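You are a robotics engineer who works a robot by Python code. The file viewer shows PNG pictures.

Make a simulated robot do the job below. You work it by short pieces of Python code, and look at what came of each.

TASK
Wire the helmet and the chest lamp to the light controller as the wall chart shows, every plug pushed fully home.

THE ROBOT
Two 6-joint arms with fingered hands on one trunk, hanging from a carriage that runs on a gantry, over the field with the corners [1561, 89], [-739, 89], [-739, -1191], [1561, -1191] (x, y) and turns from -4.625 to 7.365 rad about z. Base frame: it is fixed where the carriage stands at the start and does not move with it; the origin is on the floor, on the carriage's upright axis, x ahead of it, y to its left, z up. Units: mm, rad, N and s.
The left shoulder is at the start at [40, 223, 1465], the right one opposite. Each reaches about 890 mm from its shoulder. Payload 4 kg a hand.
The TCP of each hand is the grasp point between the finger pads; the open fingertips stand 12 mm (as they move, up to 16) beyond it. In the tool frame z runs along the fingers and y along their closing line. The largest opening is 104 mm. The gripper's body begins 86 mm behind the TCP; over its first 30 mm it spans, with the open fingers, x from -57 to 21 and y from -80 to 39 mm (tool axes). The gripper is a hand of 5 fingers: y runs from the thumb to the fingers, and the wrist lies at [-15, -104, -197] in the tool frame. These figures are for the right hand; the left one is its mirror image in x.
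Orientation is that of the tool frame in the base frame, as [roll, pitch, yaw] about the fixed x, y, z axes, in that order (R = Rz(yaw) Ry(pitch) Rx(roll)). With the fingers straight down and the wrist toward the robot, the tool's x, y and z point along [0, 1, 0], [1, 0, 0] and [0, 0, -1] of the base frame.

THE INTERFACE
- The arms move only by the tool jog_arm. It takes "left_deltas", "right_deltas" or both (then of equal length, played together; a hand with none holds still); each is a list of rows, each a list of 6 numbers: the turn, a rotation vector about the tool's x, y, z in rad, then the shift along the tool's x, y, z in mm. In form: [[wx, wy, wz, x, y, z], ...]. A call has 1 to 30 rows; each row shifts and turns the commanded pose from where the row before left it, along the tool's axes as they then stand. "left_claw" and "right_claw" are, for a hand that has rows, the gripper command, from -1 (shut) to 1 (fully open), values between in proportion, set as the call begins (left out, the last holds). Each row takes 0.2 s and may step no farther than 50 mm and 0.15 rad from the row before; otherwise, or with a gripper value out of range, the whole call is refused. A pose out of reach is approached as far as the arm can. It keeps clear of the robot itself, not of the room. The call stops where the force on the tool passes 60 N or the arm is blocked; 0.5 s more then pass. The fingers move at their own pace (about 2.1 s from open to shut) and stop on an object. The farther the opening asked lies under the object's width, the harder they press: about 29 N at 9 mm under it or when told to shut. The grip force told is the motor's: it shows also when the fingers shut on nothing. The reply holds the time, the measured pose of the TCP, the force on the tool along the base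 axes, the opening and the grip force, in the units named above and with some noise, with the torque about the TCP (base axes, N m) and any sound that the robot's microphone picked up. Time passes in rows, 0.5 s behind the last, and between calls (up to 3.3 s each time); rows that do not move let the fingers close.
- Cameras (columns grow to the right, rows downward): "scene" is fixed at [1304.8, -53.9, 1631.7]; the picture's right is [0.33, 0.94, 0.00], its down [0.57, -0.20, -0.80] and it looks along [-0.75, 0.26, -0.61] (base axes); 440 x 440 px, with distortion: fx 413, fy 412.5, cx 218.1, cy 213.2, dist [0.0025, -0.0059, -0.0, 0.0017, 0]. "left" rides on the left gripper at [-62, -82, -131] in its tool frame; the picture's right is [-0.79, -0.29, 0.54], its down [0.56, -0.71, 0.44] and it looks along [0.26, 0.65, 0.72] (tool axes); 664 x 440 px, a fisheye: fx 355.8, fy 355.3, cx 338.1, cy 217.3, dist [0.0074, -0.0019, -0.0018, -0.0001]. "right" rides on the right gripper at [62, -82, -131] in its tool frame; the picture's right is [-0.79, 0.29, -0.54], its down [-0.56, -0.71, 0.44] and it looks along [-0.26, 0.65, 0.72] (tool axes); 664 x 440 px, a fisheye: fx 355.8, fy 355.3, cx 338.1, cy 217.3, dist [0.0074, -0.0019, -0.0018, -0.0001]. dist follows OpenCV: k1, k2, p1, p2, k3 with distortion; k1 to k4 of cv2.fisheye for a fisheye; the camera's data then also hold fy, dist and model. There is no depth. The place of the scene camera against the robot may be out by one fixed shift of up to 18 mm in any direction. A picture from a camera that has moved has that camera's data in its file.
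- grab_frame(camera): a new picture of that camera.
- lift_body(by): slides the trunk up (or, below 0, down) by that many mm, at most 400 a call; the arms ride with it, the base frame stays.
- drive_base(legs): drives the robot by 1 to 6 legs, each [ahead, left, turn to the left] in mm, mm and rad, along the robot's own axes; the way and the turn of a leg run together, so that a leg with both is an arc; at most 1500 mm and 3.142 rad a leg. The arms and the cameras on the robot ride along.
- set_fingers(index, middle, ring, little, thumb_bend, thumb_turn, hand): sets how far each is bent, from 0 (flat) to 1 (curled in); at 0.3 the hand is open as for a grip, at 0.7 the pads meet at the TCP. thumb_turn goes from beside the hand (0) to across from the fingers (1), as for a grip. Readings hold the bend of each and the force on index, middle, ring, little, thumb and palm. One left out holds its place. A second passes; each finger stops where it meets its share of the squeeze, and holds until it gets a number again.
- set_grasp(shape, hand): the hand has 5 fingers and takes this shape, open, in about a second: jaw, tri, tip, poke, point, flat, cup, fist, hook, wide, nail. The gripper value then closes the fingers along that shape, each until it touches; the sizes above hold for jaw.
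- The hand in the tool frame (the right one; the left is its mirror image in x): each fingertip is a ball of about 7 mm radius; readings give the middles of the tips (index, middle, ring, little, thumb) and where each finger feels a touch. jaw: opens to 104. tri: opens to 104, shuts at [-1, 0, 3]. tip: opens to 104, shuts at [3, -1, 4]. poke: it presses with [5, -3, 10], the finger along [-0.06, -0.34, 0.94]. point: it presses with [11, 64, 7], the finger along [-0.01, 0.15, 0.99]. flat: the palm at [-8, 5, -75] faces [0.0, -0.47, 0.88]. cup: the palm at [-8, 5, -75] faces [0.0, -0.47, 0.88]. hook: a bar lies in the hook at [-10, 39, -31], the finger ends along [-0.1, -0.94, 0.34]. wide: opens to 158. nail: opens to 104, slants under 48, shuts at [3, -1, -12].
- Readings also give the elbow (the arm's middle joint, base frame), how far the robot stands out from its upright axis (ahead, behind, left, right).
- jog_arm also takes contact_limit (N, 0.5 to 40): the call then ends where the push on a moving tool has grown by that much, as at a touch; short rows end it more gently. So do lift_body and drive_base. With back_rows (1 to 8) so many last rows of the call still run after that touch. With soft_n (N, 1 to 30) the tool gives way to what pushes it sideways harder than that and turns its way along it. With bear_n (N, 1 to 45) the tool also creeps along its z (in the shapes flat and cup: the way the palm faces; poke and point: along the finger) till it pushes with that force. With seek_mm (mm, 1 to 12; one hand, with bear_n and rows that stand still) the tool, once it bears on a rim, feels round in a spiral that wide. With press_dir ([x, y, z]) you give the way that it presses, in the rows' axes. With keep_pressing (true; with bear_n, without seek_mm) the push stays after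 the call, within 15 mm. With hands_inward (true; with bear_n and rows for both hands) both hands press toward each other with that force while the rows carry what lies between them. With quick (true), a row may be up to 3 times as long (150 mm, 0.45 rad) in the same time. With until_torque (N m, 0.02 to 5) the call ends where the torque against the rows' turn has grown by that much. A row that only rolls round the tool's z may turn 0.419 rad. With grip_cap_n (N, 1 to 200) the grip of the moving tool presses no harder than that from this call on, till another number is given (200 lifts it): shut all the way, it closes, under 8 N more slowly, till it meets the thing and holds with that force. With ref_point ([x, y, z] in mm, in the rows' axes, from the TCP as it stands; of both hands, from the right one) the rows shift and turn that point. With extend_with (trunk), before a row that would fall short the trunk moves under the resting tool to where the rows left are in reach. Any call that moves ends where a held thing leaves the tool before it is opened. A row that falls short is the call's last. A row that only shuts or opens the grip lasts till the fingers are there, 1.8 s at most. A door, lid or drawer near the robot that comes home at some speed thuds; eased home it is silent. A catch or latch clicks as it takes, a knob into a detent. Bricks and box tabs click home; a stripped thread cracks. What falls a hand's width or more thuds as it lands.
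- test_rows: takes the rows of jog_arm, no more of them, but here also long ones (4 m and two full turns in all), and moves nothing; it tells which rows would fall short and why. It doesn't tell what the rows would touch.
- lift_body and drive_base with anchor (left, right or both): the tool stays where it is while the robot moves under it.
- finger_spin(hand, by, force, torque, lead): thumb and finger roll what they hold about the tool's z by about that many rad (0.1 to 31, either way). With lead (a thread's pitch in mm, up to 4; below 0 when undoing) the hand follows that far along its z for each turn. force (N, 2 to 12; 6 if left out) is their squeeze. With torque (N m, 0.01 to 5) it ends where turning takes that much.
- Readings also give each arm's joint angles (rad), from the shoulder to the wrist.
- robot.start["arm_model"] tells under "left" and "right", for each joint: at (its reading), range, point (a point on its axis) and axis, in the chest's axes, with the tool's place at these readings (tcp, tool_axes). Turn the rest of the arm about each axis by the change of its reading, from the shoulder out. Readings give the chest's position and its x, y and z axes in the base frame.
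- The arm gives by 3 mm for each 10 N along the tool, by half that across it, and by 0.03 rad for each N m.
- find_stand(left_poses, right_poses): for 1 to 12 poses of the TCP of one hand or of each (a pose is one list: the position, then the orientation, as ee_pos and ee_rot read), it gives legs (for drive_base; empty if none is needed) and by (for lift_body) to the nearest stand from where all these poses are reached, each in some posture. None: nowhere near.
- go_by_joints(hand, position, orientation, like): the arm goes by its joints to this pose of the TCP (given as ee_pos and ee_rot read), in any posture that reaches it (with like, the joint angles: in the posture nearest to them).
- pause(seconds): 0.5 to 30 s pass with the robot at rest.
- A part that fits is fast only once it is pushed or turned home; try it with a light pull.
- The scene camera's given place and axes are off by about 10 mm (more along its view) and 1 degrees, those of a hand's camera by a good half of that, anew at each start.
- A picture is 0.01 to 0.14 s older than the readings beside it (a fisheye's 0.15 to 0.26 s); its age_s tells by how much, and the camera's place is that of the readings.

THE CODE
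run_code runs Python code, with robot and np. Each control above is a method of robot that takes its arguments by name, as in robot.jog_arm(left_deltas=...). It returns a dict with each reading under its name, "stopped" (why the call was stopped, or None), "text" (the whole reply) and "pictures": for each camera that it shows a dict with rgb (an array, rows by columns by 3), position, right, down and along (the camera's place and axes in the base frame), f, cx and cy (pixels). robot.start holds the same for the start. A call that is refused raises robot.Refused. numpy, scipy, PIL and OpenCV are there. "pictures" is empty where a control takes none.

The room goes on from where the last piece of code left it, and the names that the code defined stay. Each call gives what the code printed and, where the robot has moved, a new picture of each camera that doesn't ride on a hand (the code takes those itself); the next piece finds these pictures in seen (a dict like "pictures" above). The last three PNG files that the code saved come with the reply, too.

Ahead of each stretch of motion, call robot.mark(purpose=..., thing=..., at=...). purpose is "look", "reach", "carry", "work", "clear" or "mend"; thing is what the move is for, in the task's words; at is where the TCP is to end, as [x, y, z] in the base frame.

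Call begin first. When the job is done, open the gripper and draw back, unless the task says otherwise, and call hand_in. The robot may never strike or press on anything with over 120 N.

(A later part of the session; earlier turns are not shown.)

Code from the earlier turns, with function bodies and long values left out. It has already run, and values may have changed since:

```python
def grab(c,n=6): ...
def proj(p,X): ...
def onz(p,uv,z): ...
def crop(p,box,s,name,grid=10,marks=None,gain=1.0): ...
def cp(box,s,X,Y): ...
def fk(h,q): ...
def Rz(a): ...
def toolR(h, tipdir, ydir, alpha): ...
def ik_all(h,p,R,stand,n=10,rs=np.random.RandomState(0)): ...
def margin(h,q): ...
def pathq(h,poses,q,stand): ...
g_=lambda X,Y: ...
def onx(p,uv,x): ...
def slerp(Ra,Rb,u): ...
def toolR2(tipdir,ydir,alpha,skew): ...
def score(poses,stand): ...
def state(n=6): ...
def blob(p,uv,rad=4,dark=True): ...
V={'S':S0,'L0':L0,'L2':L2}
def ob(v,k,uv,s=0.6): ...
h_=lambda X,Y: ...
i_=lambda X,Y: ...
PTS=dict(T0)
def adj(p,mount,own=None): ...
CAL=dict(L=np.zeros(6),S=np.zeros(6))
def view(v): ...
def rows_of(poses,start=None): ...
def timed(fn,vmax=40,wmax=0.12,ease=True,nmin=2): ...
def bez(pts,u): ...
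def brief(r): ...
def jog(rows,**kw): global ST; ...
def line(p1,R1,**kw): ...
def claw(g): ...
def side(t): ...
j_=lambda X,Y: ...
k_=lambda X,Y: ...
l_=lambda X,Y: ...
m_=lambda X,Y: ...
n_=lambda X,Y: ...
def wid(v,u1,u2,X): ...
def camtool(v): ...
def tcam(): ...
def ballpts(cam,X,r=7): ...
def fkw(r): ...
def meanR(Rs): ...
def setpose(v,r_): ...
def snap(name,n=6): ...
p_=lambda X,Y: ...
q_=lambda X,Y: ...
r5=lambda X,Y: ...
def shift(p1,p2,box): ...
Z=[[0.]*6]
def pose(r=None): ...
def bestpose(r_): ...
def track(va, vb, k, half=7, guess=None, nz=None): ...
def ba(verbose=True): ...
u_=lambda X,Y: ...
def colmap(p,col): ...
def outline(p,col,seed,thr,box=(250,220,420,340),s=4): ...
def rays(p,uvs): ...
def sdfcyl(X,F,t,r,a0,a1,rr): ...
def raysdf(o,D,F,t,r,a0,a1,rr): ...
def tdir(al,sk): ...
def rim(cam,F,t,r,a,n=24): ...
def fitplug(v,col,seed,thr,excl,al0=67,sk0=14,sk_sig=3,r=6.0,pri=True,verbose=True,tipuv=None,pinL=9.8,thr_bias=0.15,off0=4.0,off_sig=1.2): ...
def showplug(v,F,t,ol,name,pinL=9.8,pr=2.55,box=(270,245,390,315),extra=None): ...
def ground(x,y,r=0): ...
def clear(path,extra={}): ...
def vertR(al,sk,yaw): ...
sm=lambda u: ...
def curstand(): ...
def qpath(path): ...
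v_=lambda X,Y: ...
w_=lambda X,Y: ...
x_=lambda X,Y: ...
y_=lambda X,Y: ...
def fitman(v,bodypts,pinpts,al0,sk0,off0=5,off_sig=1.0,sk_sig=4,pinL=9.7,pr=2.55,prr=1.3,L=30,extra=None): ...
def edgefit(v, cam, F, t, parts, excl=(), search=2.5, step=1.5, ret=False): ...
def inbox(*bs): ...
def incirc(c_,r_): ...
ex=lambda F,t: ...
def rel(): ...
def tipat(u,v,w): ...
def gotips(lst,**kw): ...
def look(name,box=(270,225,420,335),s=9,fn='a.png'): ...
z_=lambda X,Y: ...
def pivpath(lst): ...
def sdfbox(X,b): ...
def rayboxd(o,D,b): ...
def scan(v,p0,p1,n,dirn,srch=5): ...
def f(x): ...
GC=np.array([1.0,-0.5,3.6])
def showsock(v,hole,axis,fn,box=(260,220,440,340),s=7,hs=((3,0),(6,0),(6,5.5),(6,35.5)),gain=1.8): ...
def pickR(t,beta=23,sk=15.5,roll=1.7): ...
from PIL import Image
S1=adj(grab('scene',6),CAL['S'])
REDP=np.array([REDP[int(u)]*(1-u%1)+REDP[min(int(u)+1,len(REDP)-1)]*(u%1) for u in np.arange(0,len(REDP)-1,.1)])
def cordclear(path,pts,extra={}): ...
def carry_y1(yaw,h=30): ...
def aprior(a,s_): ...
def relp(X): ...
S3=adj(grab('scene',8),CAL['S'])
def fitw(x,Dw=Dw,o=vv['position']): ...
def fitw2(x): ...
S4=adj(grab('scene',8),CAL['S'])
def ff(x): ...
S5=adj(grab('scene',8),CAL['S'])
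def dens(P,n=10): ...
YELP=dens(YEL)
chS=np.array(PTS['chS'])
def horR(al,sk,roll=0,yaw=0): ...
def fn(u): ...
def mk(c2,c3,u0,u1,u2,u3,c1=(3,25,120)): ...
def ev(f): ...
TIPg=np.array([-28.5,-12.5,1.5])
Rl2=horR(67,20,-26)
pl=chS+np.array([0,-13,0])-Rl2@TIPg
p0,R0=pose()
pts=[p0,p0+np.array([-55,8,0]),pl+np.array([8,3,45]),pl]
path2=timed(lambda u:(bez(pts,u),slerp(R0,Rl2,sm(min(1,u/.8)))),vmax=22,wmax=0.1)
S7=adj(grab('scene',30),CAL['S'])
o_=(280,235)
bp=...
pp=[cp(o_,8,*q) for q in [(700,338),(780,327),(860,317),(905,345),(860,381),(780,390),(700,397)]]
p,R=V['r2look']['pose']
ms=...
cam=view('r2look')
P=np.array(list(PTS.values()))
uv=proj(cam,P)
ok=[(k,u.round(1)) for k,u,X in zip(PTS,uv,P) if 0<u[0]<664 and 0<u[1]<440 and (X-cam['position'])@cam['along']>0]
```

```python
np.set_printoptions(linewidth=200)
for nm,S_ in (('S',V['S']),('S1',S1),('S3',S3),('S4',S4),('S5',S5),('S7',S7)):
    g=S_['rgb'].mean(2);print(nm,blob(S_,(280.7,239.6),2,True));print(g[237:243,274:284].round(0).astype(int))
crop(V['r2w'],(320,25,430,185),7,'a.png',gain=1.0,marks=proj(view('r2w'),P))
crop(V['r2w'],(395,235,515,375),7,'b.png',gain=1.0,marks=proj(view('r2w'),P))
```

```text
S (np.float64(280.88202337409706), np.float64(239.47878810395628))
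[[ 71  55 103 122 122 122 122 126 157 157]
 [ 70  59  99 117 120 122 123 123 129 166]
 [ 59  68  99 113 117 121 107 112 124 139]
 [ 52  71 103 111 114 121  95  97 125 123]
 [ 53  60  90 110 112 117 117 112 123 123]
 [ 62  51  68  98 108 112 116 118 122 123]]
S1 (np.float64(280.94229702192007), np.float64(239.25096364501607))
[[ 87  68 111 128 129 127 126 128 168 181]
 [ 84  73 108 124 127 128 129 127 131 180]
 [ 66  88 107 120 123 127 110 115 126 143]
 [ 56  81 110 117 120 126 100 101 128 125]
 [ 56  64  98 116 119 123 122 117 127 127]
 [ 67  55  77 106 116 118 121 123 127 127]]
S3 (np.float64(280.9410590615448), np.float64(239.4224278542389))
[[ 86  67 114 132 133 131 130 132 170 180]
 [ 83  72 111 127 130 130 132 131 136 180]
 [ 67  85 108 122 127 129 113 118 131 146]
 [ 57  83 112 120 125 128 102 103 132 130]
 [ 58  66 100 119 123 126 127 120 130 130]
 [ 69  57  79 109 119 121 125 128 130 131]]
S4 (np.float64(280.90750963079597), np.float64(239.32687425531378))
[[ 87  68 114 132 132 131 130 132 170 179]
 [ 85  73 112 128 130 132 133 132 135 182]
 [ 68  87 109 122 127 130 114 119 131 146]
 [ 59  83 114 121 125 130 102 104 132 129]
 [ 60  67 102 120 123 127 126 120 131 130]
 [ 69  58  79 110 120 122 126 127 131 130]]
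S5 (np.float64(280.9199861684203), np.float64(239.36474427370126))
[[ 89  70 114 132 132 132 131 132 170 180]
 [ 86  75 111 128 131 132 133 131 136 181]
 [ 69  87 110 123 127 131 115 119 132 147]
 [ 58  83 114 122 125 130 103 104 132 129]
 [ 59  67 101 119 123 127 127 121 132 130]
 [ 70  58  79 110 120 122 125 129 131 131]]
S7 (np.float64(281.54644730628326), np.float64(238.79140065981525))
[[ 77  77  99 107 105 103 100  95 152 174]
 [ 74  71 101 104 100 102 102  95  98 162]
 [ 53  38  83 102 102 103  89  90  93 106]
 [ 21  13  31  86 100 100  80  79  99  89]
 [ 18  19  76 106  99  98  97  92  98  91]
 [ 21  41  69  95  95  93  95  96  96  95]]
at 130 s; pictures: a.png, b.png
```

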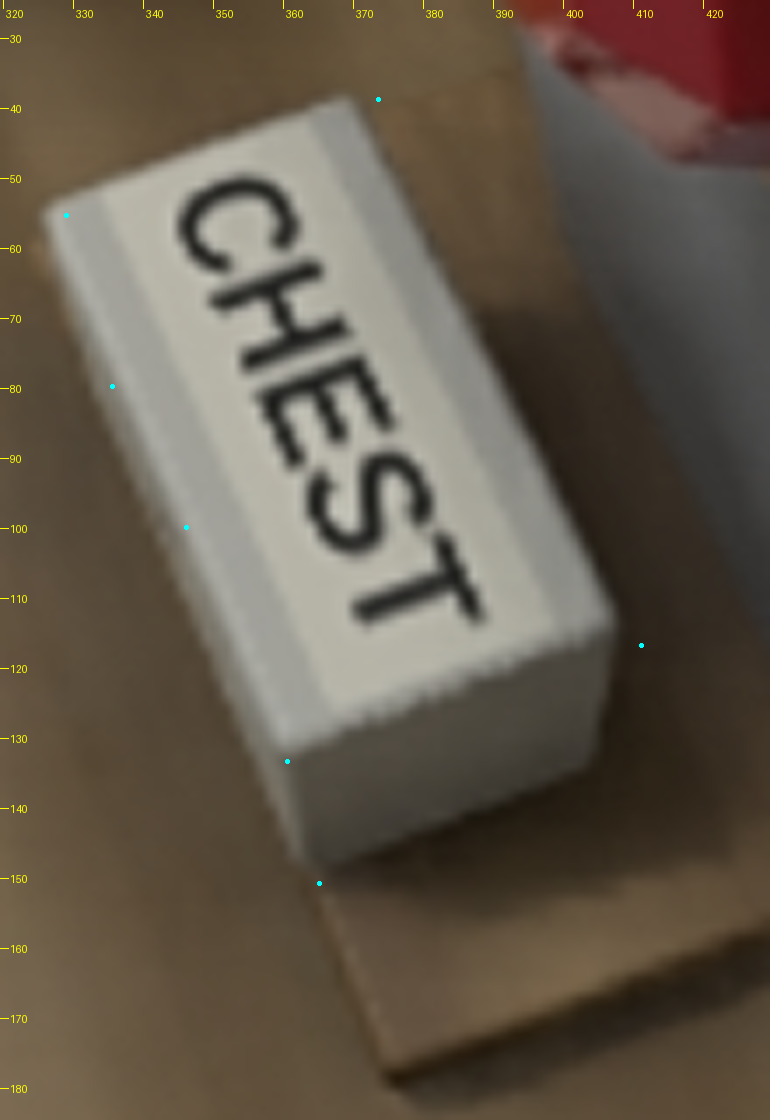

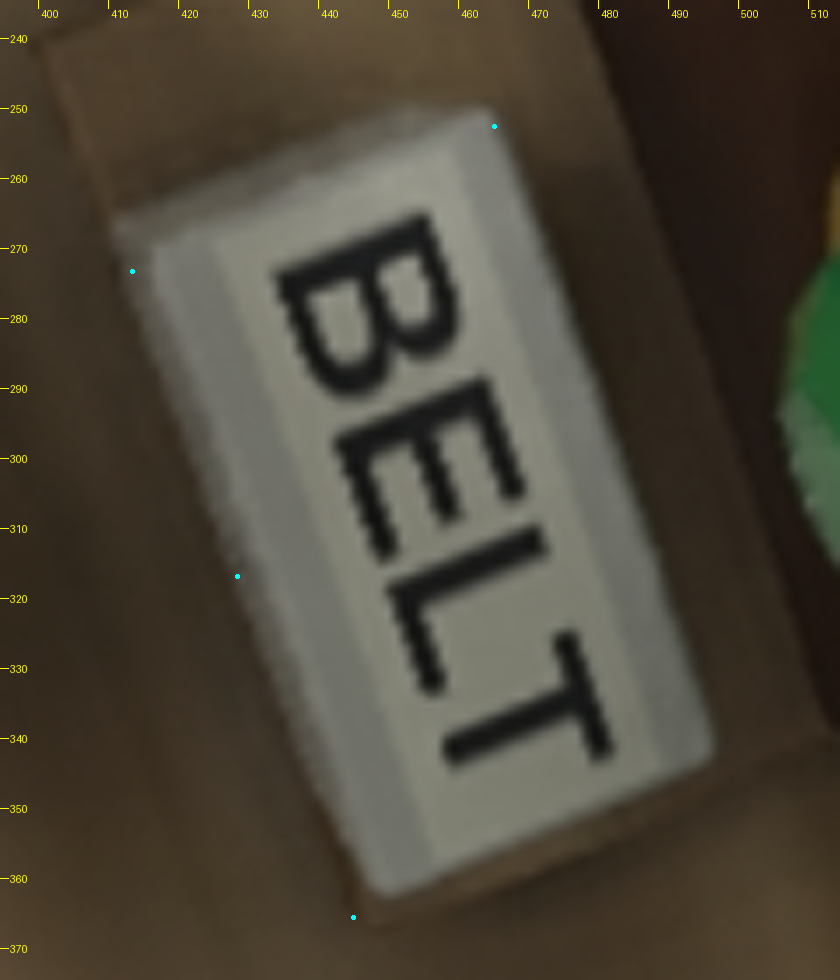

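```python
cam=view('r2look');o_=(380,150)
lab=[onz(cam,cp(o_,5,*q),893.7) for q in [(240,298),(511,273),(561,1017),(293,1046)]];print(np.array(lab),np.mean(lab,0))
sides=[onz(cam,cp(o_,5,*q),893) for q in [(250,275),(480,252),(300,1063),(560,1029)]];print(np.array(sides),np.mean(sides,0))
print('front',[onz(cam,cp(o_,5,*q),892) for q in [(176,400),(196,700),(212,950)]],'back',[onz(cam,cp(o_,5,*q),893) for q in [(583,400),(608,700),(618,950)]])
F,t=fitman('r2look',bp,pp,72,20,off0=5.5,off_sig=1.5,pinL=14.3,pr=1.75,prr=1.3,extra=aprior(71,1))
p,R=V['r2look']['pose'];TIP=F+t*14.3;tt=t.copy();PV=F-t*16.3
tipw=p+R@TIP;print(tipw,R@t)
# scene: pin line vs hole axis
h0=np.array([535.9,401.2,880.5]);J=np.array([(proj(S7,h0+e)-proj(S7,h0))[0] for e in np.eye(3)]).T;print(J)
```

```text
[[507.62 406.36 893.7 ]
 [507.73 428.55 893.7 ]
 [568.23 428.6  893.7 ]
 [567.92 406.28 893.7 ]] [537.87 417.45 893.7 ]
[[505.81 407.43 893.  ]
 [505.75 426.35 893.  ]
 [569.69 406.87 893.  ]
 [569.5  428.68 893.  ]] [537.69 417.33 893.  ]
front [array([515.05, 400.6 , 892.  ]), array([538.95, 400.18, 892.  ]), array([559.57, 400.21, 892.  ])] back [array([518.35, 433.6 , 893.  ]), array([542.51, 433.7 , 893.  ]), array([563.39, 433.79, 893.  ])]
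r2look F [-16.15  -6.94  -1.4 ] al,sk [71.19 19.71] tip [-28.89 -11.51   3.21] bias 0.03 sd [0.34 0.44 0.71] [1.01 0.59] res [-0.  -0.1  0.3  0.3  0.3 -0.2 -0.2 -0.1 -0.1 -0.   0.2 -0.4  0.2 -0.3 -0.2 -0.1 -0.1  0.2  0.1  0.1  0. ] {'aI': -16.3, 'aT': -16.1, 'dI': 12.1, 'dT': 12.8, 'off': 6.4}
[534.23 389.82 879.5 ] [-0.03  1.    0.06]
[[ 0.16  0.33  0.03]
 [ 0.22 -0.07 -0.27]]
at 130 s; pictures: none, as the robot has not moved
```

```python
hE=np.array([537.8,400.2,880.4])
def relh(X=None):
    p,R=pose();return p+R@(TIP if X is None else X)-hE
def goh(lst,still=2,**kw):
    p,R=pose();return jog(rows_of([(hE+np.array(q)-R@TIP,R) for q in lst])+Z*still,**kw)
def lookh(name,box=(280,235,450,325),s=8,sbox=(262,230,292,250),r_=2.2):
    snap(name);cam=view(name)
    crop(V[name],box,s,'a.png',gain=1.4,marks=np.r_[proj(tcam(),TIP),rim(cam,hE,np.array([1e-4,-1,0]),r_,0,8)])
    S_=adj(grab('scene',16),CAL['S']);crop(S_,sbox,32,'b.png',gain=1.7,grid=2);return S_
robot.mark(purpose='work',thing='red lead chest plug into the chest lamp socket',at=(hE+[0,7,0]-R@TIP).round(0).tolist())
r=goh([(-2.0,-9,-0.3),(-0.4,-6,0),(0,-3.2,0)])
print(relh());S8=lookh('r2a')
print(S8['rgb'].mean(2)[237:243,274:284].round(0).astype(int))
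```

```text
{'stopped': None, 'time_s': 130.7, 'left_ee_pos': [540.5, 366.0, 872.9], 'left_ee_rot': [-2.571, 0.181, -1.077], 'left_wrist_force': [-0.3, -0.7, -0.3], 'left_wrist_torque': [0.01, -0.02, 0.01], 'left_finger_gap': 5.7, 'left_finger_force': 6.4, 'left_finger forces': [4.7, 0.0, 0.1, 0.1, 4.6, 0.0], 'left_joint angles': [0.637, 0.108, 0.0, 0.74, -0.094, -1.297, 2.335], 'chest position': [716.7, -329.5, 1422.9]} tips [-7.0, 7.5, -12.3] [-0.2, -12.7, -13.1]
EXTRA ['left_mean force: [0.18, 0.44, 0.13]', 'left_touch: [[-5.0, 3.2, -10.1], -, -, -, [-2.3, -7.7, -10.5]]', 'right_mean force: [-0.47, 0.03, 0.05]', "left joints allow a turn about the tool's z of: [1.745, -0.349]"]
[ 0.04 -3.77  1.2 ]
[[ 75  69  75  90 101  92  86  78 145 173]
 [ 79  89  75  76  90  94  88  76  84 158]
 [ 84  78  77  57  20  87  77  79  83  96]
 [ 80  70  50  25  12  47  66  72  86  82]
 [ 49  34  21  17  13  67  91  80  88  84]
 [ 23  21  16  15  53  89  87  84  86  86]]
at 131 s; pictures: scene, a.png, b.png
```

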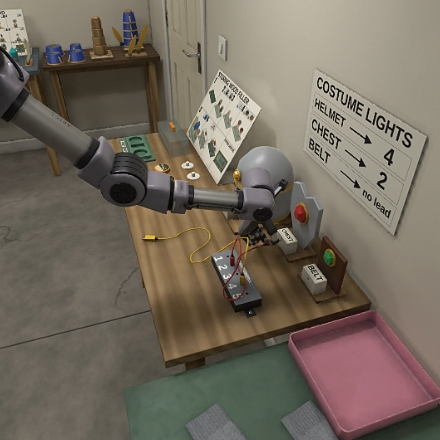

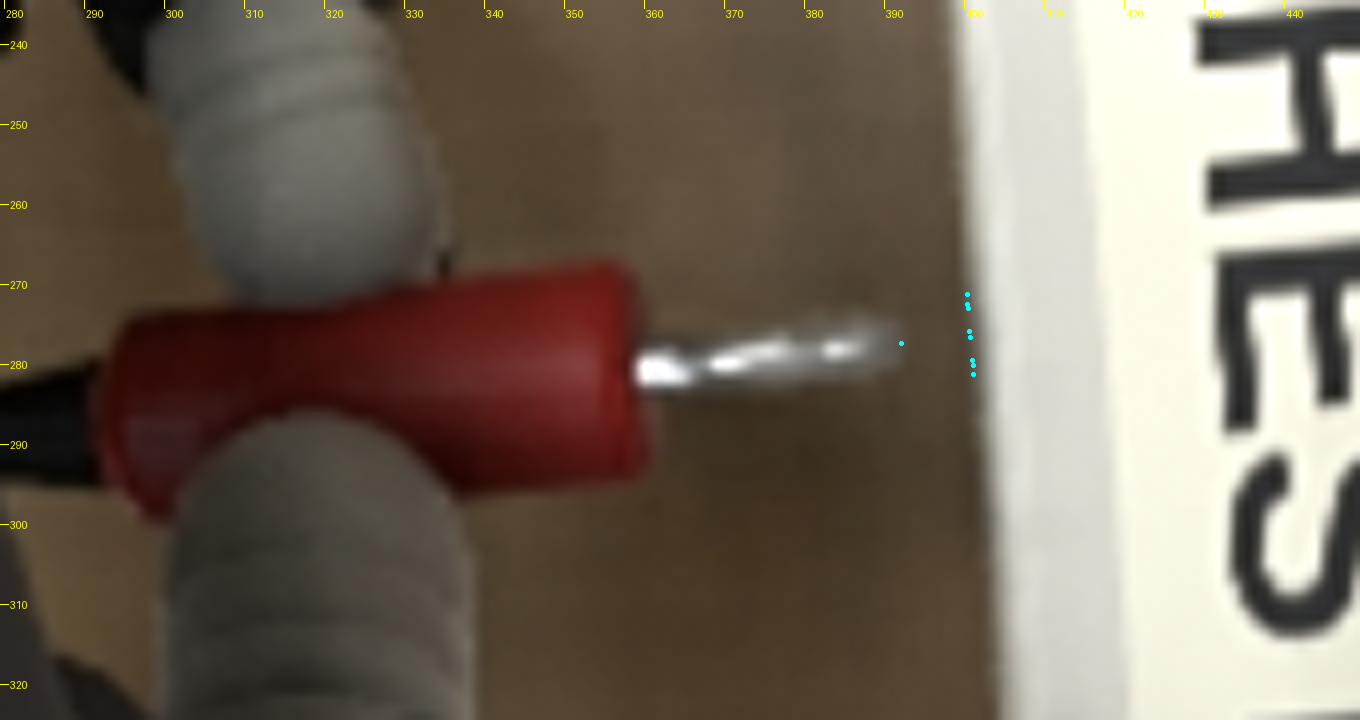

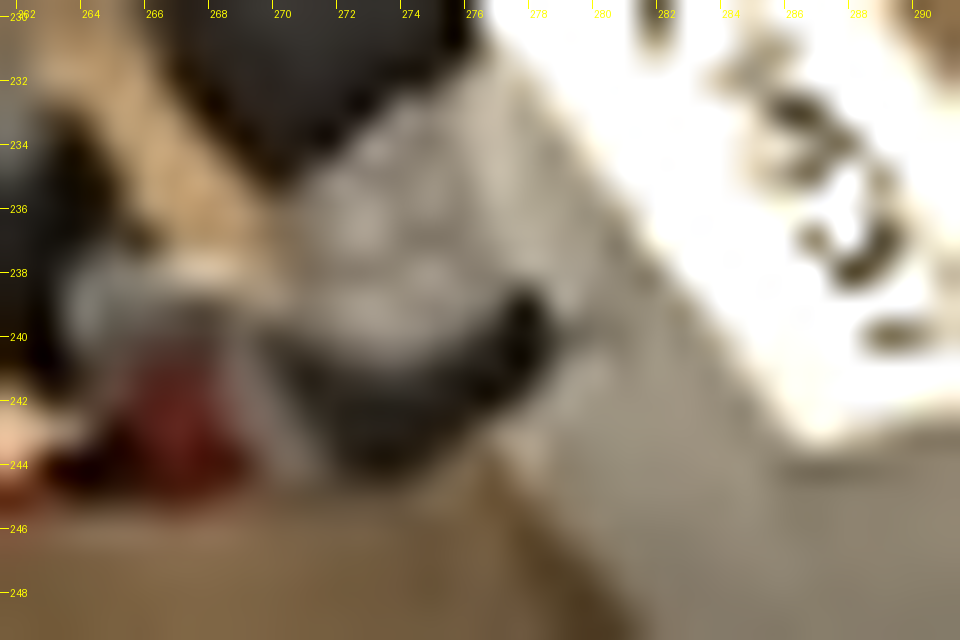

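```python
r=goh([(0,-2.2,0.4),(0,-0.6,0.2),(0,0.8,0.2),(0,2.0,0.3)],contact_limit=3)
print(relh());S8=lookh('r2b')
```

```text
{'stopped': None, 'time_s': 132.2, 'left_ee_pos': [540.7, 372.2, 871.8], 'left_ee_rot': [-2.573, 0.181, -1.074], 'left_wrist_force': [0.6, 0.5, -0.3], 'left_wrist_torque': [0.02, 0.01, 0.04], 'left_finger_gap': 5.7, 'left_finger_force': 6.1, 'left_finger forces': [4.6, 0.1, 0.1, 0.0, 4.4, 0.1], 'left_joint angles': [0.67, 0.11, 0.0, 0.675, -0.096, -1.265, 2.335], 'chest position': [716.7, -329.5, 1422.9]} tips [-7.0, 7.5, -12.3] [-0.2, -12.7, -13.1]
EXTRA ['left_mean force: [-0.24, -0.16, -0.49]', 'left_touch: [[-3.9, 2.7, -11.1], -, -, -, [-2.2, -8.1, -10.3]]', 'right_mean force: [0.06, -0.19, -0.05]', "left joints allow a turn about the tool's z of: [1.745, -0.175]"]
[-0.41  2.1  -0.21]
at 132 s; pictures: scene, a.png, b.png
```

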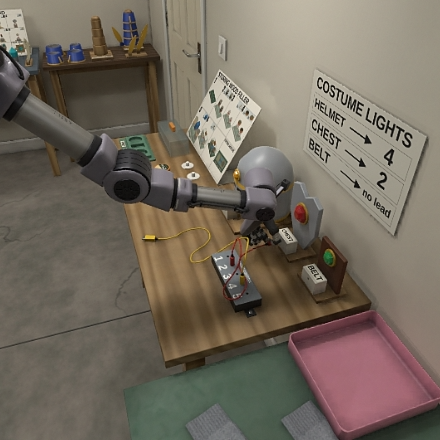

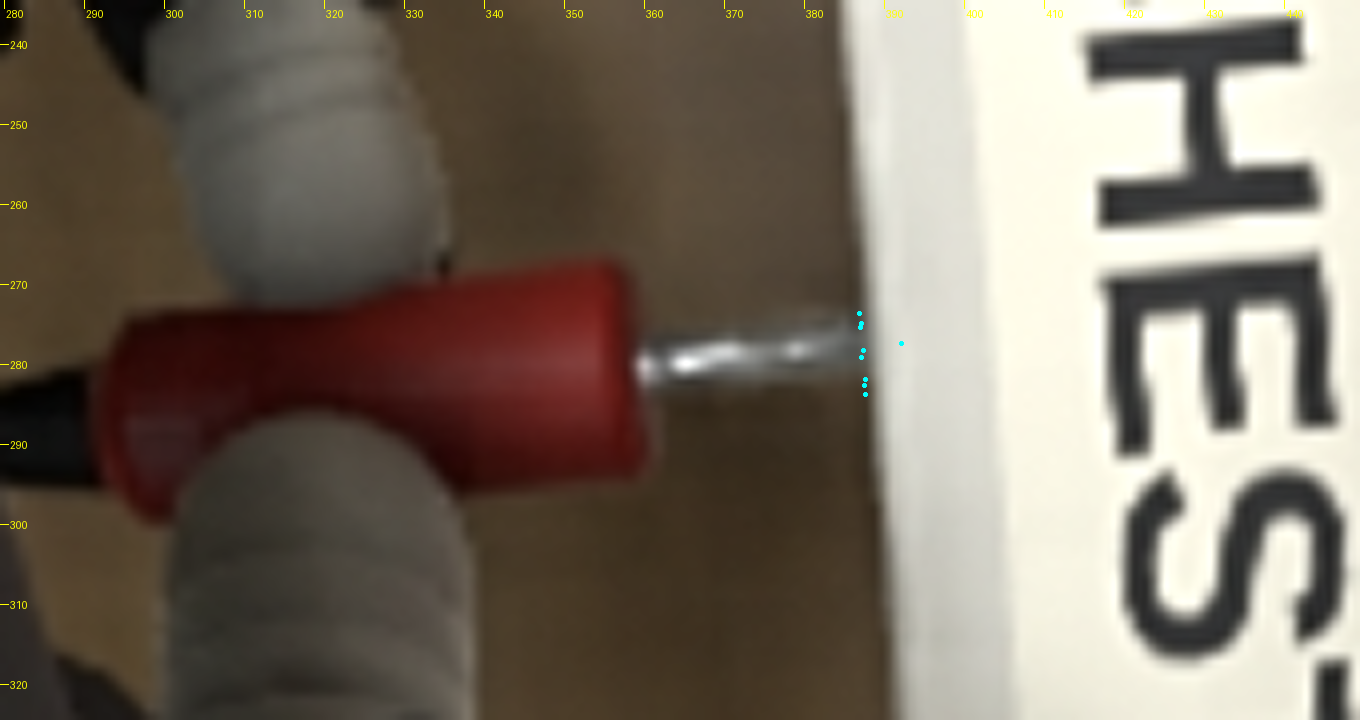

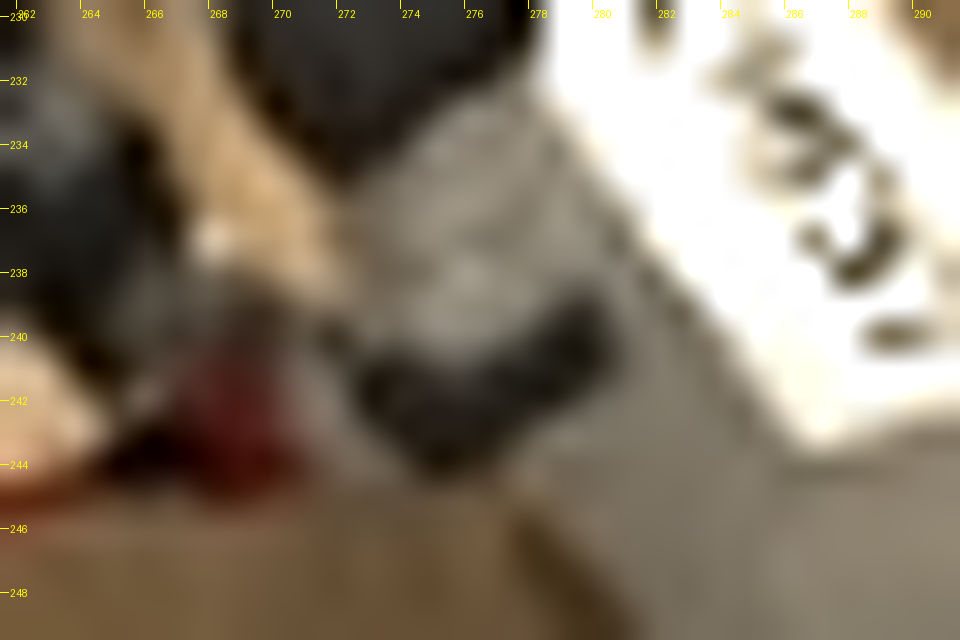

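```python
r=goh([(-0.3,3.5,0.3),(-0.3,5,0.7),(-0.4,6.5,0.9),(-0.4,8,1.0),(-0.4,9.5,1.0),(-0.4,11,1.0)],contact_limit=3)
print(relh());S8=lookh('r2c')
```

```text
{'stopped': "stopped in row 5 (left hand): the force on the tool changed by as much as was asked; the commanded pose now lies on the row's line, as far along as the tool got", 'time_s': 133.6, 'left_ee_pos': [541.7, 377.0, 872.2], 'left_ee_rot': [-2.571, 0.183, -1.077], 'left_wrist_force': [-0.8, -1.2, 0.1], 'left_wrist_torque': [-0.03, -0.01, 0.01], 'left_finger_gap': 5.4, 'left_finger_force': 5.6, 'left_finger forces': [5.5, 0.0, 0.0, 0.0, 5.3, 0.1], 'left_joint angles': [0.696, 0.11, 0.0, 0.628, -0.099, -1.243, 2.335], 'chest position': [716.7, -329.5, 1422.9]} tips [-7.0, 7.5, -12.3] [-0.2, -12.7, -13.1]
EXTRA ['left_touch: [[-3.9, 3.6, -8.1], -, -, -, [-2.0, -8.6, -9.0]]', "left joints allow a turn about the tool's z of: [1.745, -0.175]", "stopped in row 5 (left hand): the force on the tool changed by as much as was asked; the commanded pose now lies on the row's line, as far along as the tool got"]
[0.35 6.73 0.13]
at 134 s; pictures: scene, a.png, b.png
```

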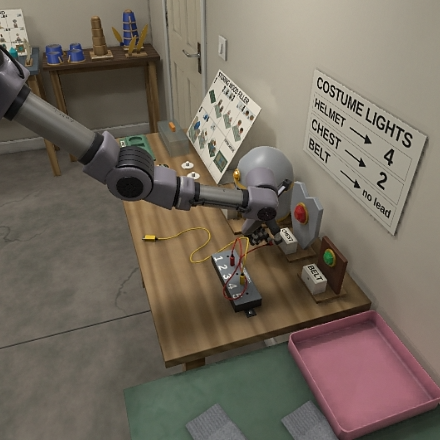

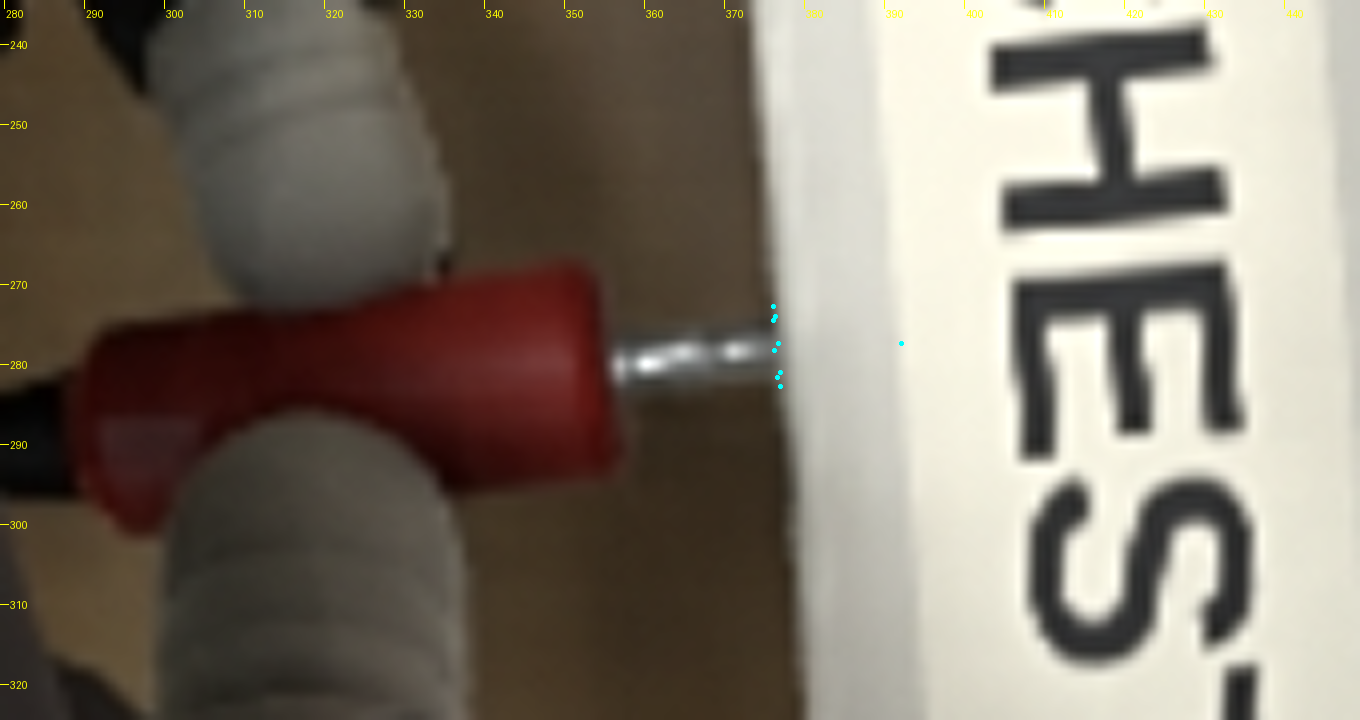

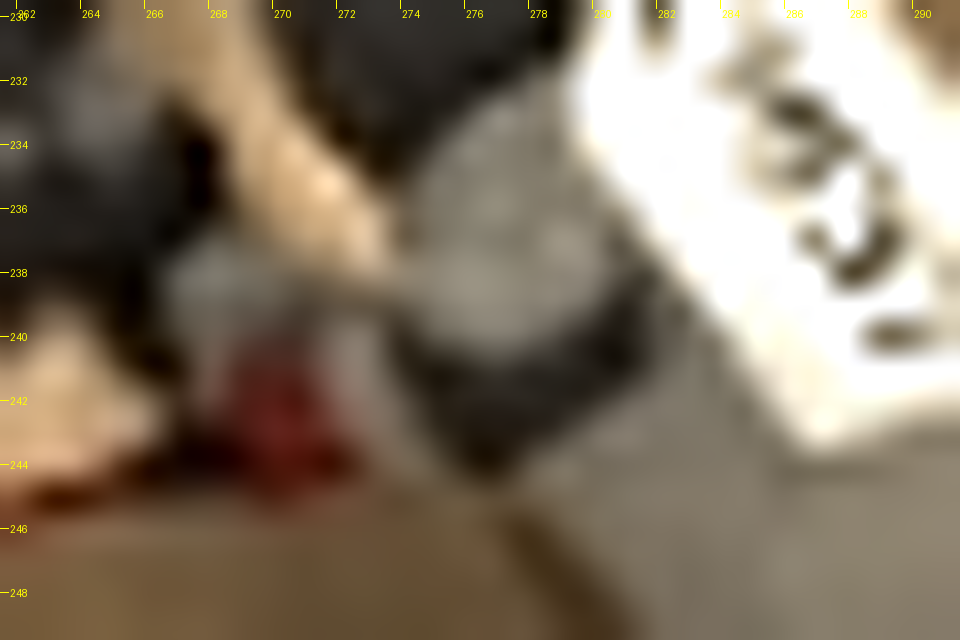

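```python
Rt=horR(55,0,-26);pt=hE+np.array([0,-9-18,0])-Rt@GC
pre=pt-Rt[:,2]*27
p0,R0=pose()
fn=lambda u:(bez([p0,p0-R0[:,2]*18,pre],u),slerp(R0,Rt,sm(np.clip((u-.2)/.8,0,1))))
pathb=timed(fn,vmax=12,wmax=0.09)
print(len(pathb));qpath(pathb+[(pt,Rt),(pt+[0,12,0],Rt)]);print(cordclear(pathb+[(pt,Rt)],YELP));print(cordclear(pathb+[(pt,Rt)],REDP[:50]))
AX=np.array([hE+[0,-y,0] for y in np.arange(9,70,2.)])
print('vs plug axis',cordclear(pathb,AX,{'idxT':((-8,21,-12),7+4),'thT':((-1,-22,-13),7+4),'midT':((10,-5,-46),7+4),'midD':((12,15,-30),8+4)}))
print('max y',max((p+R@np.array(c))[1]+r_ for p,R in pathb for c,r_ in [((-1,-23,-13),7),((-3,-42,-24),10),((-8,21,-12),7)]))
robot.mark(purpose='reach',thing='red lead chest plug (firmer grip to push it home)',at=pt.round(0).tolist())
r=jog(Z*3+rows_of(pathb)+Z*2,left_claw=claw(26),grip_cap_n=200)
snap('r2d')
showsock('r2d',hE,(0,-1,0),'a.png',box=(260,230,440,370),s=7,hs=((2.2,0),(6,9),(6,38)))
S9=adj(grab('scene',16),CAL['S']);crop(S9,(255,226,295,252),28,'b.png',gain=1.7,grid=2,marks=proj(S9,[h0,h0+[0,-9,0],h0+[0,-39,0],h0+[0,-47,0]]))
```

```text
7
margin 0.47 sv 0.21 n 9 [ 0.45  0.08  0.94 -0.37 -1.01  2.32] max dq [0.07 0.02 0.17 0.06 0.09 0.04]
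{'cam': (np.float64(118.3), 7), 'thumbIP': (np.float64(50.0), 6), 'thumbB': (np.float64(48.7), 7), 'idxPIP': (np.float64(72.1), 6), 'idxDIP': (np.float64(72.1), 6), 'ring': (np.float64(27.6), 6), 'little': (np.float64(12.7), 6), 'littleM': (np.float64(9.6), 0), 'wrist': (np.float64(66.3), 7), 'cuff': (np.float64(23.9), 7)}
{'cam': (np.float64(136.2), 7), 'thumbIP': (np.float64(90.5), 6), 'thumbB': (np.float64(81.3), 6), 'idxPIP': (np.float64(131.7), 6), 'idxDIP': (np.float64(128.4), 6), 'ring': (np.float64(87.1), 2), 'little': (np.float64(72.3), 1), 'littleM': (np.float64(69.1), 0), 'wrist': (np.float64(63.0), 7), 'cuff': (np.float64(34.1), 7)}
vs plug axis {'cam': (np.float64(159.3), 0), 'thumbIP': (np.float64(27.0), 0), 'thumbB': (np.float64(73.0), 0), 'idxPIP': (np.float64(35.3), 0), 'idxDIP': (np.float64(18.9), 0), 'ring': (np.float64(5.1), 0), 'little': (np.float64(17.3), 0), 'littleM': (np.float64(49.8), 0), 'wrist': (np.float64(152.0), 0), 'cuff': (np.float64(96.8), 0), 'idxT': (np.float64(11.1), 0), 'thT': (np.float64(9.5), 0), 'midT': (np.float64(22.7), 0), 'midD': (np.float64(5.9), 0)}
max y 391.28699918193104
{'stopped': None, 'time_s': 137.2, 'left_ee_pos': [528.1, 356.8, 903.5], 'left_ee_rot': [-2.605, 0.536, -1.271], 'left_wrist_force': [-0.2, -0.3, -0.2], 'left_wrist_torque': [0.0, -0.03, 0.0], 'left_finger_gap': 25.4, 'left_finger_force': 0.1, 'left_finger forces': [0.0, 0.1, 0.1, 0.0, 0.0, 0.1], 'left_joint angles': [0.339, 0.084, 0.0, 1.176, -0.335, -1.145, 2.272], 'chest position': [716.7, -329.4, 1422.9]} tips [-8.0, 19.7, -10.9] [-1.3, -21.2, -12.8]
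EXTRA ['left_mean force: [0.36, 0.39, -0.36]', 'right_mean force: [-0.06, 0.35, -0.1]', "left joints allow a turn about the tool's z of: [1.222, -1.222]"]
at 137 s; pictures: scene, a.png, b.png
```

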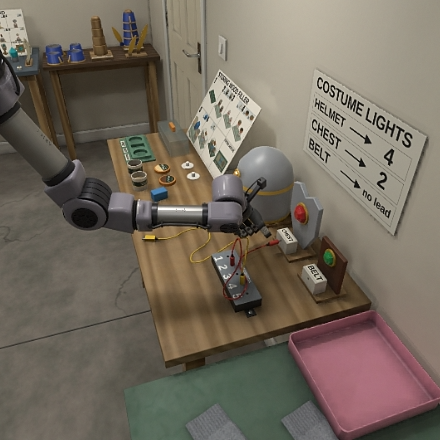

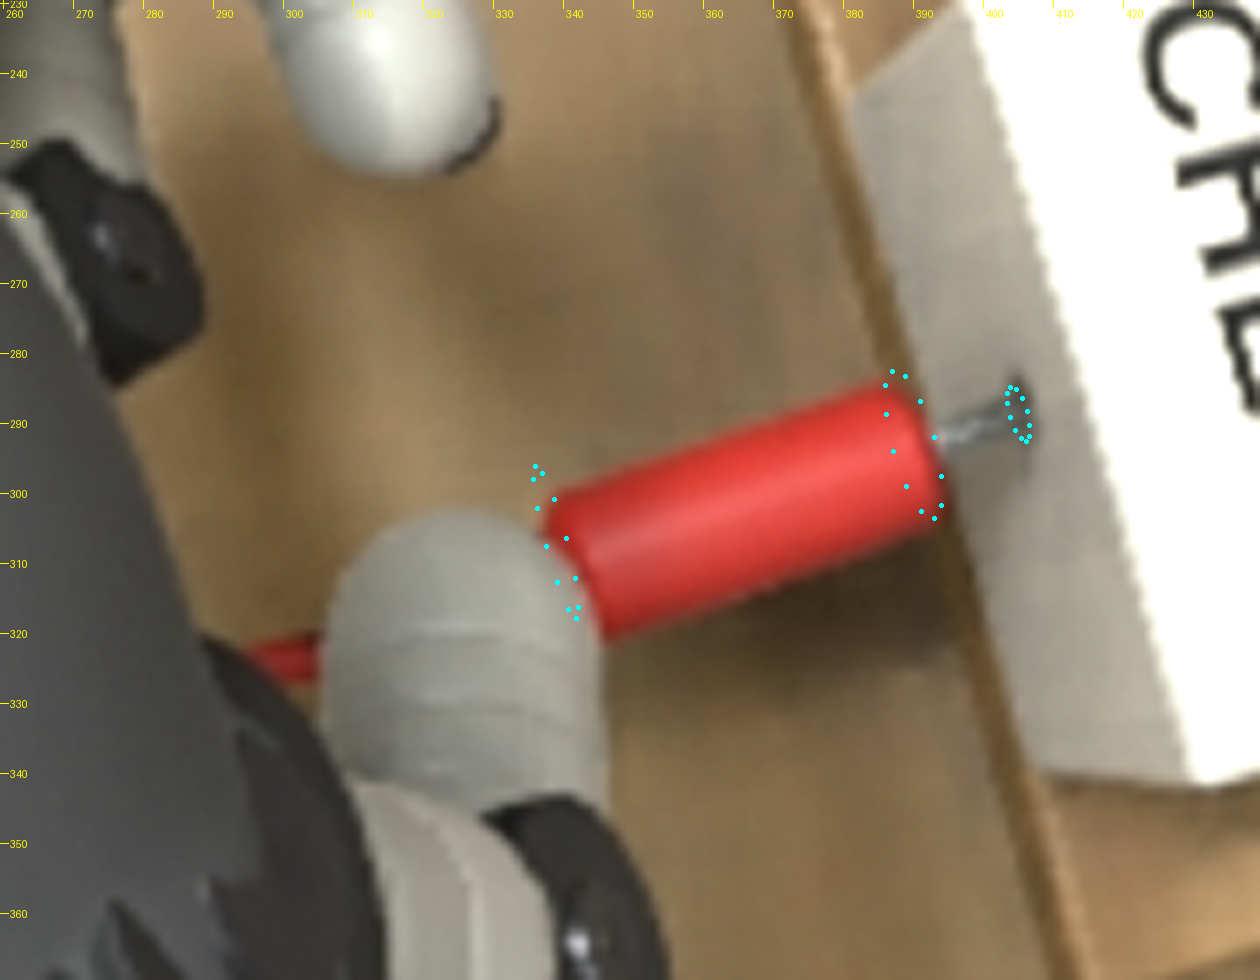

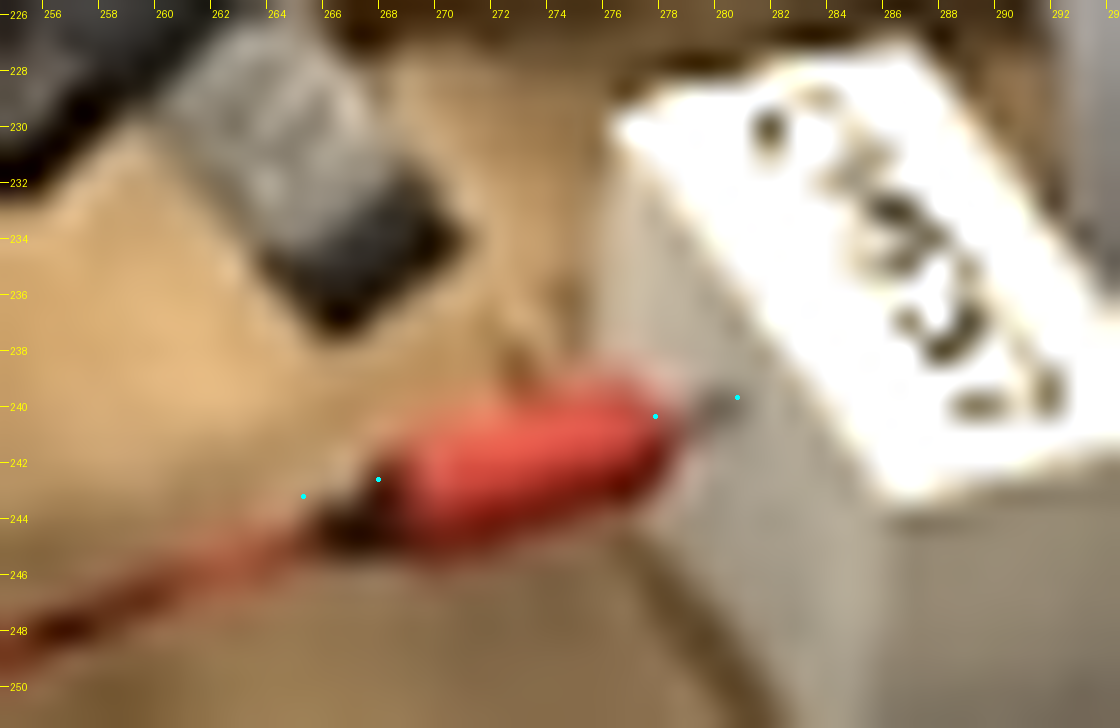

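```python
r_=robot.set_grasp(shape='tri',hand='left');ST=r_
p0,R0=pose()
pt2=pt+np.array([0.6,0,-0.6])
path=[(p0+(pt2-p0)*u,slerp(R0,Rt,u)) for u in (0,0,0,0,0,.05,.2,.45,.7,.9,1)]
r=jog(rows_of(path)+Z*2,left_claw=claw(24))
print(relh(GC));snap('r2e')
showsock('r2e',hE,(0,-1,0),'a.png',box=(250,225,410,345),s=8,hs=((2.2,0),(6,9),(6,38)))
```

```text
{'stopped': None, 'time_s': 142.5, 'left_ee_pos': [534.0, 371.1, 884.0], 'left_ee_rot': [-2.601, 0.541, -1.268], 'left_wrist_force': [0.3, 0.7, -0.2], 'left_wrist_torque': [0.02, 0.03, 0.0], 'left_finger_gap': 23.5, 'left_finger_force': 0.1, 'left_finger forces': [0.0, 0.0, 0.1, 0.0, 0.0, 0.0], 'left_joint angles': [0.4, 0.075, 0.0, 1.014, -0.363, -1.042, 2.314], 'chest position': [716.7, -329.5, 1422.9]} tips [-7.1, 20.5, 3.6] [0.2, -19.7, 3.7]
EXTRA ['left_mean force: [0.07, 0.1, -0.13]', 'right_mean force: [-0.22, 0.03, -0.48]', "left joints allow a turn about the tool's z of: [1.047, -1.571]"]
[ -1.52 -27.56   0.49]
at 143 s; pictures: scene, a.png
```

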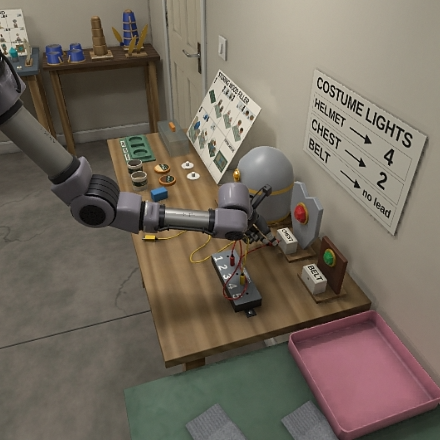

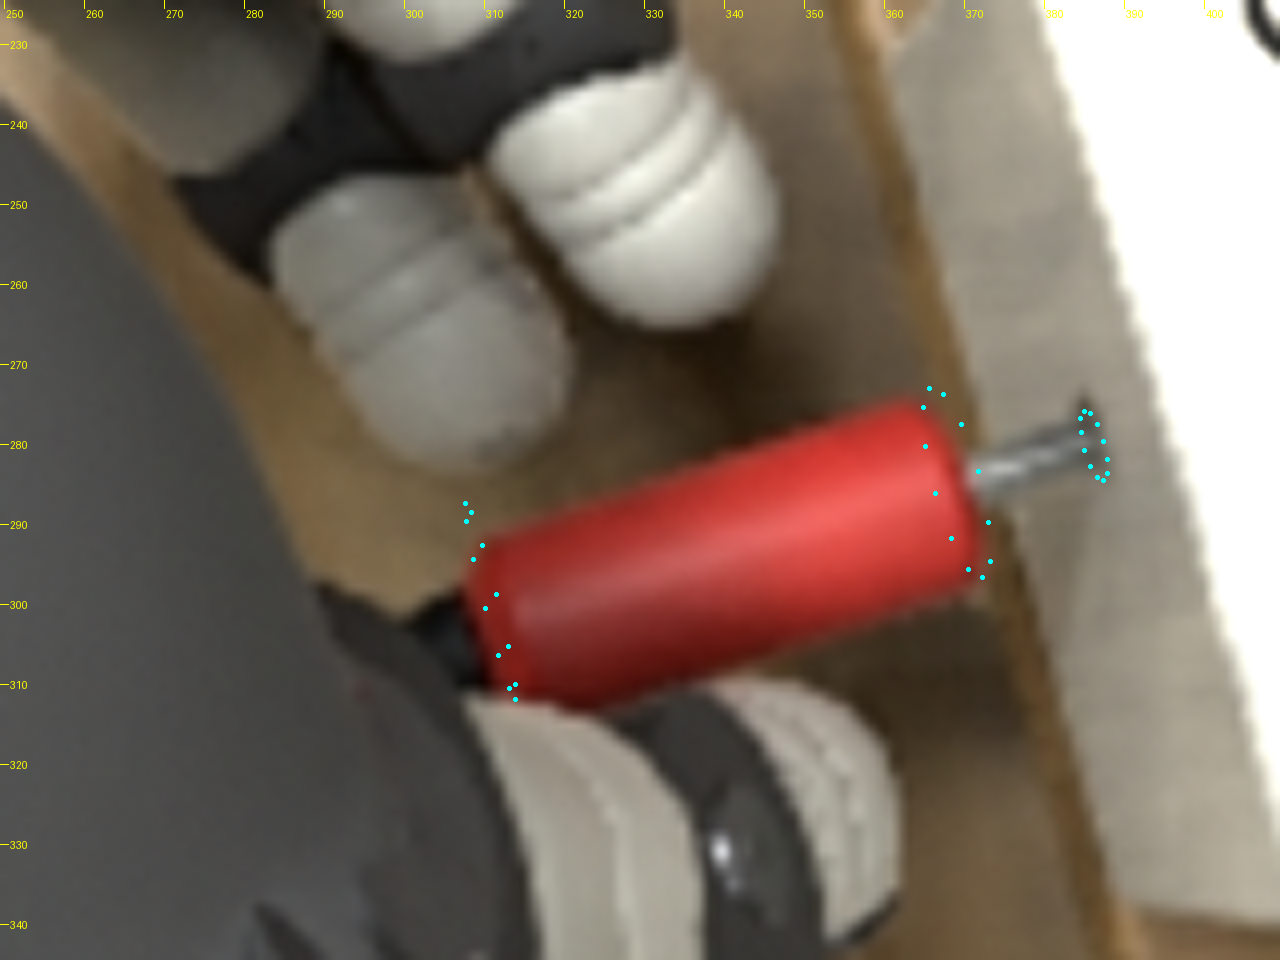

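```python
p0,R0=pose();q=relh(GC)
d=np.array([0.2-q[0],0.8,-0.3-q[2]])
robot.mark(purpose='work',thing='red lead chest plug: push home in the chest lamp socket',at=(p0+d+np.array([0,9,0])).round(0).tolist())
r=jog(rows_of([(p0+d,R0)])+Z*5,left_claw=-1,grip_cap_n=200)
print(relh(GC));snap('r2f')
showsock('r2f',hE,(0,-1,0),'a.png',box=(250,225,410,345),s=8,hs=((2.2,0),(6,9),(6,38)))
```

```text
{'stopped': None, 'time_s': 144.2, 'left_ee_pos': [535.5, 372.0, 884.0], 'left_ee_rot': [-2.599, 0.543, -1.268], 'left_wrist_force': [-2.3, 0.1, 1.1], 'left_wrist_torque': [0.04, 0.03, 0.04], 'left_finger_gap': 3.1, 'left_finger_force': 28.7, 'left_finger forces': [14.6, 13.1, 0.1, 0.0, 25.5, 0.1], 'left_joint angles': [0.403, 0.073, 0.0, 1.009, -0.368, -1.037, 2.32], 'chest position': [716.5, -329.4, 1422.9]} tips [-5.9, 8.5, 3.7] [-0.1, -9.6, 3.0]
EXTRA ['left_mean force: [-0.7, -0.16, 0.56]', 'left_touch: [[-4.8, 4.3, 5.6], [8.6, 5.6, 1.5], -, -, [1.2, -6.3, 4.1]]', 'right_mean force: [-0.13, -0.08, -0.11]', "left joints allow a turn about the tool's z of: [1.047, -1.571]"]
[ -0.32 -26.35   0.8 ]
at 144 s; pictures: scene, a.png
```

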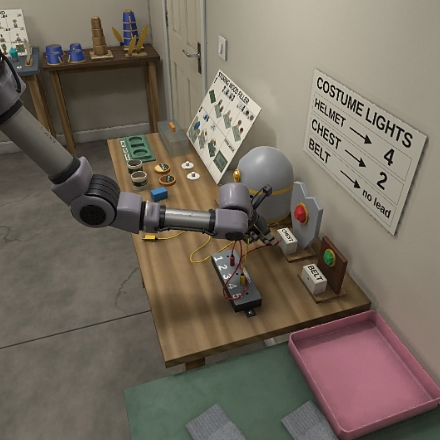

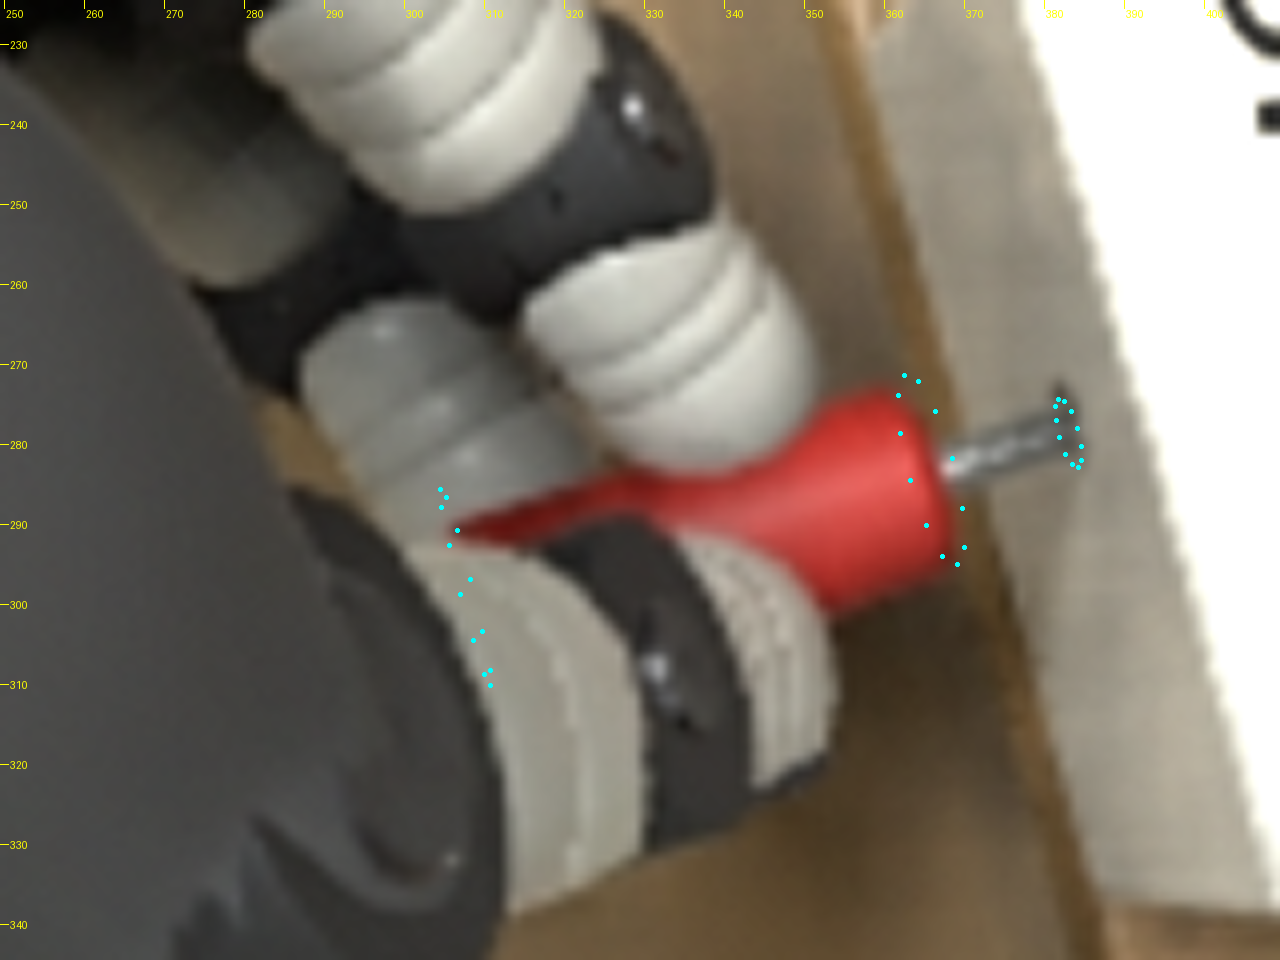

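```python
p0,R0=pose()
d=np.array([-0.6,0,0.3])
fw=(R0.T@np.array([0,1.,0])).tolist()
r=jog(rows_of([(p0+d*k,R0) for k in (.25,.5,.75,1)])+Z*3,bear_n=20,press_dir=fw)
print(relh(GC));snap('r2g')
showsock('r2g',hE,(0,-1,0),'a.png',box=(250,225,410,345),s=8,hs=((2.2,0),(6,0),(6,29)))
```

```text
{'stopped': None, 'time_s': 145.7, 'left_ee_pos': [533.8, 378.2, 882.2], 'left_ee_rot': [-2.604, 0.533, -1.276], 'left_wrist_force': [-3.4, -19.2, 8.5], 'left_wrist_torque': [0.01, -0.03, 0.04], 'left_finger_gap': 2.8, 'left_finger_force': 29.0, 'left_finger forces': [17.7, 14.2, 0.0, 0.0, 32.8, 0.1], 'left_joint angles': [0.435, 0.08, 0.0, 0.96, -0.358, -1.025, 2.309], 'chest position': [716.7, -331.1, 1424.0]} tips [-5.6, 7.2, 4.7] [2.1, -10.4, 1.5]
EXTRA ['left_mean force: [-2.67, -17.94, 7.88]', 'left_touch: [[-4.6, 3.4, 4.5], [8.9, 3.7, 2.1], -, -, [3.2, -6.2, 3.5]]', 'right_mean force: [-0.13, 0.14, -0.26]', "left joints allow a turn about the tool's z of: [1.047, -1.222]"]
[ -2.07 -20.92  -0.74]
at 146 s; pictures: scene, a.png
```

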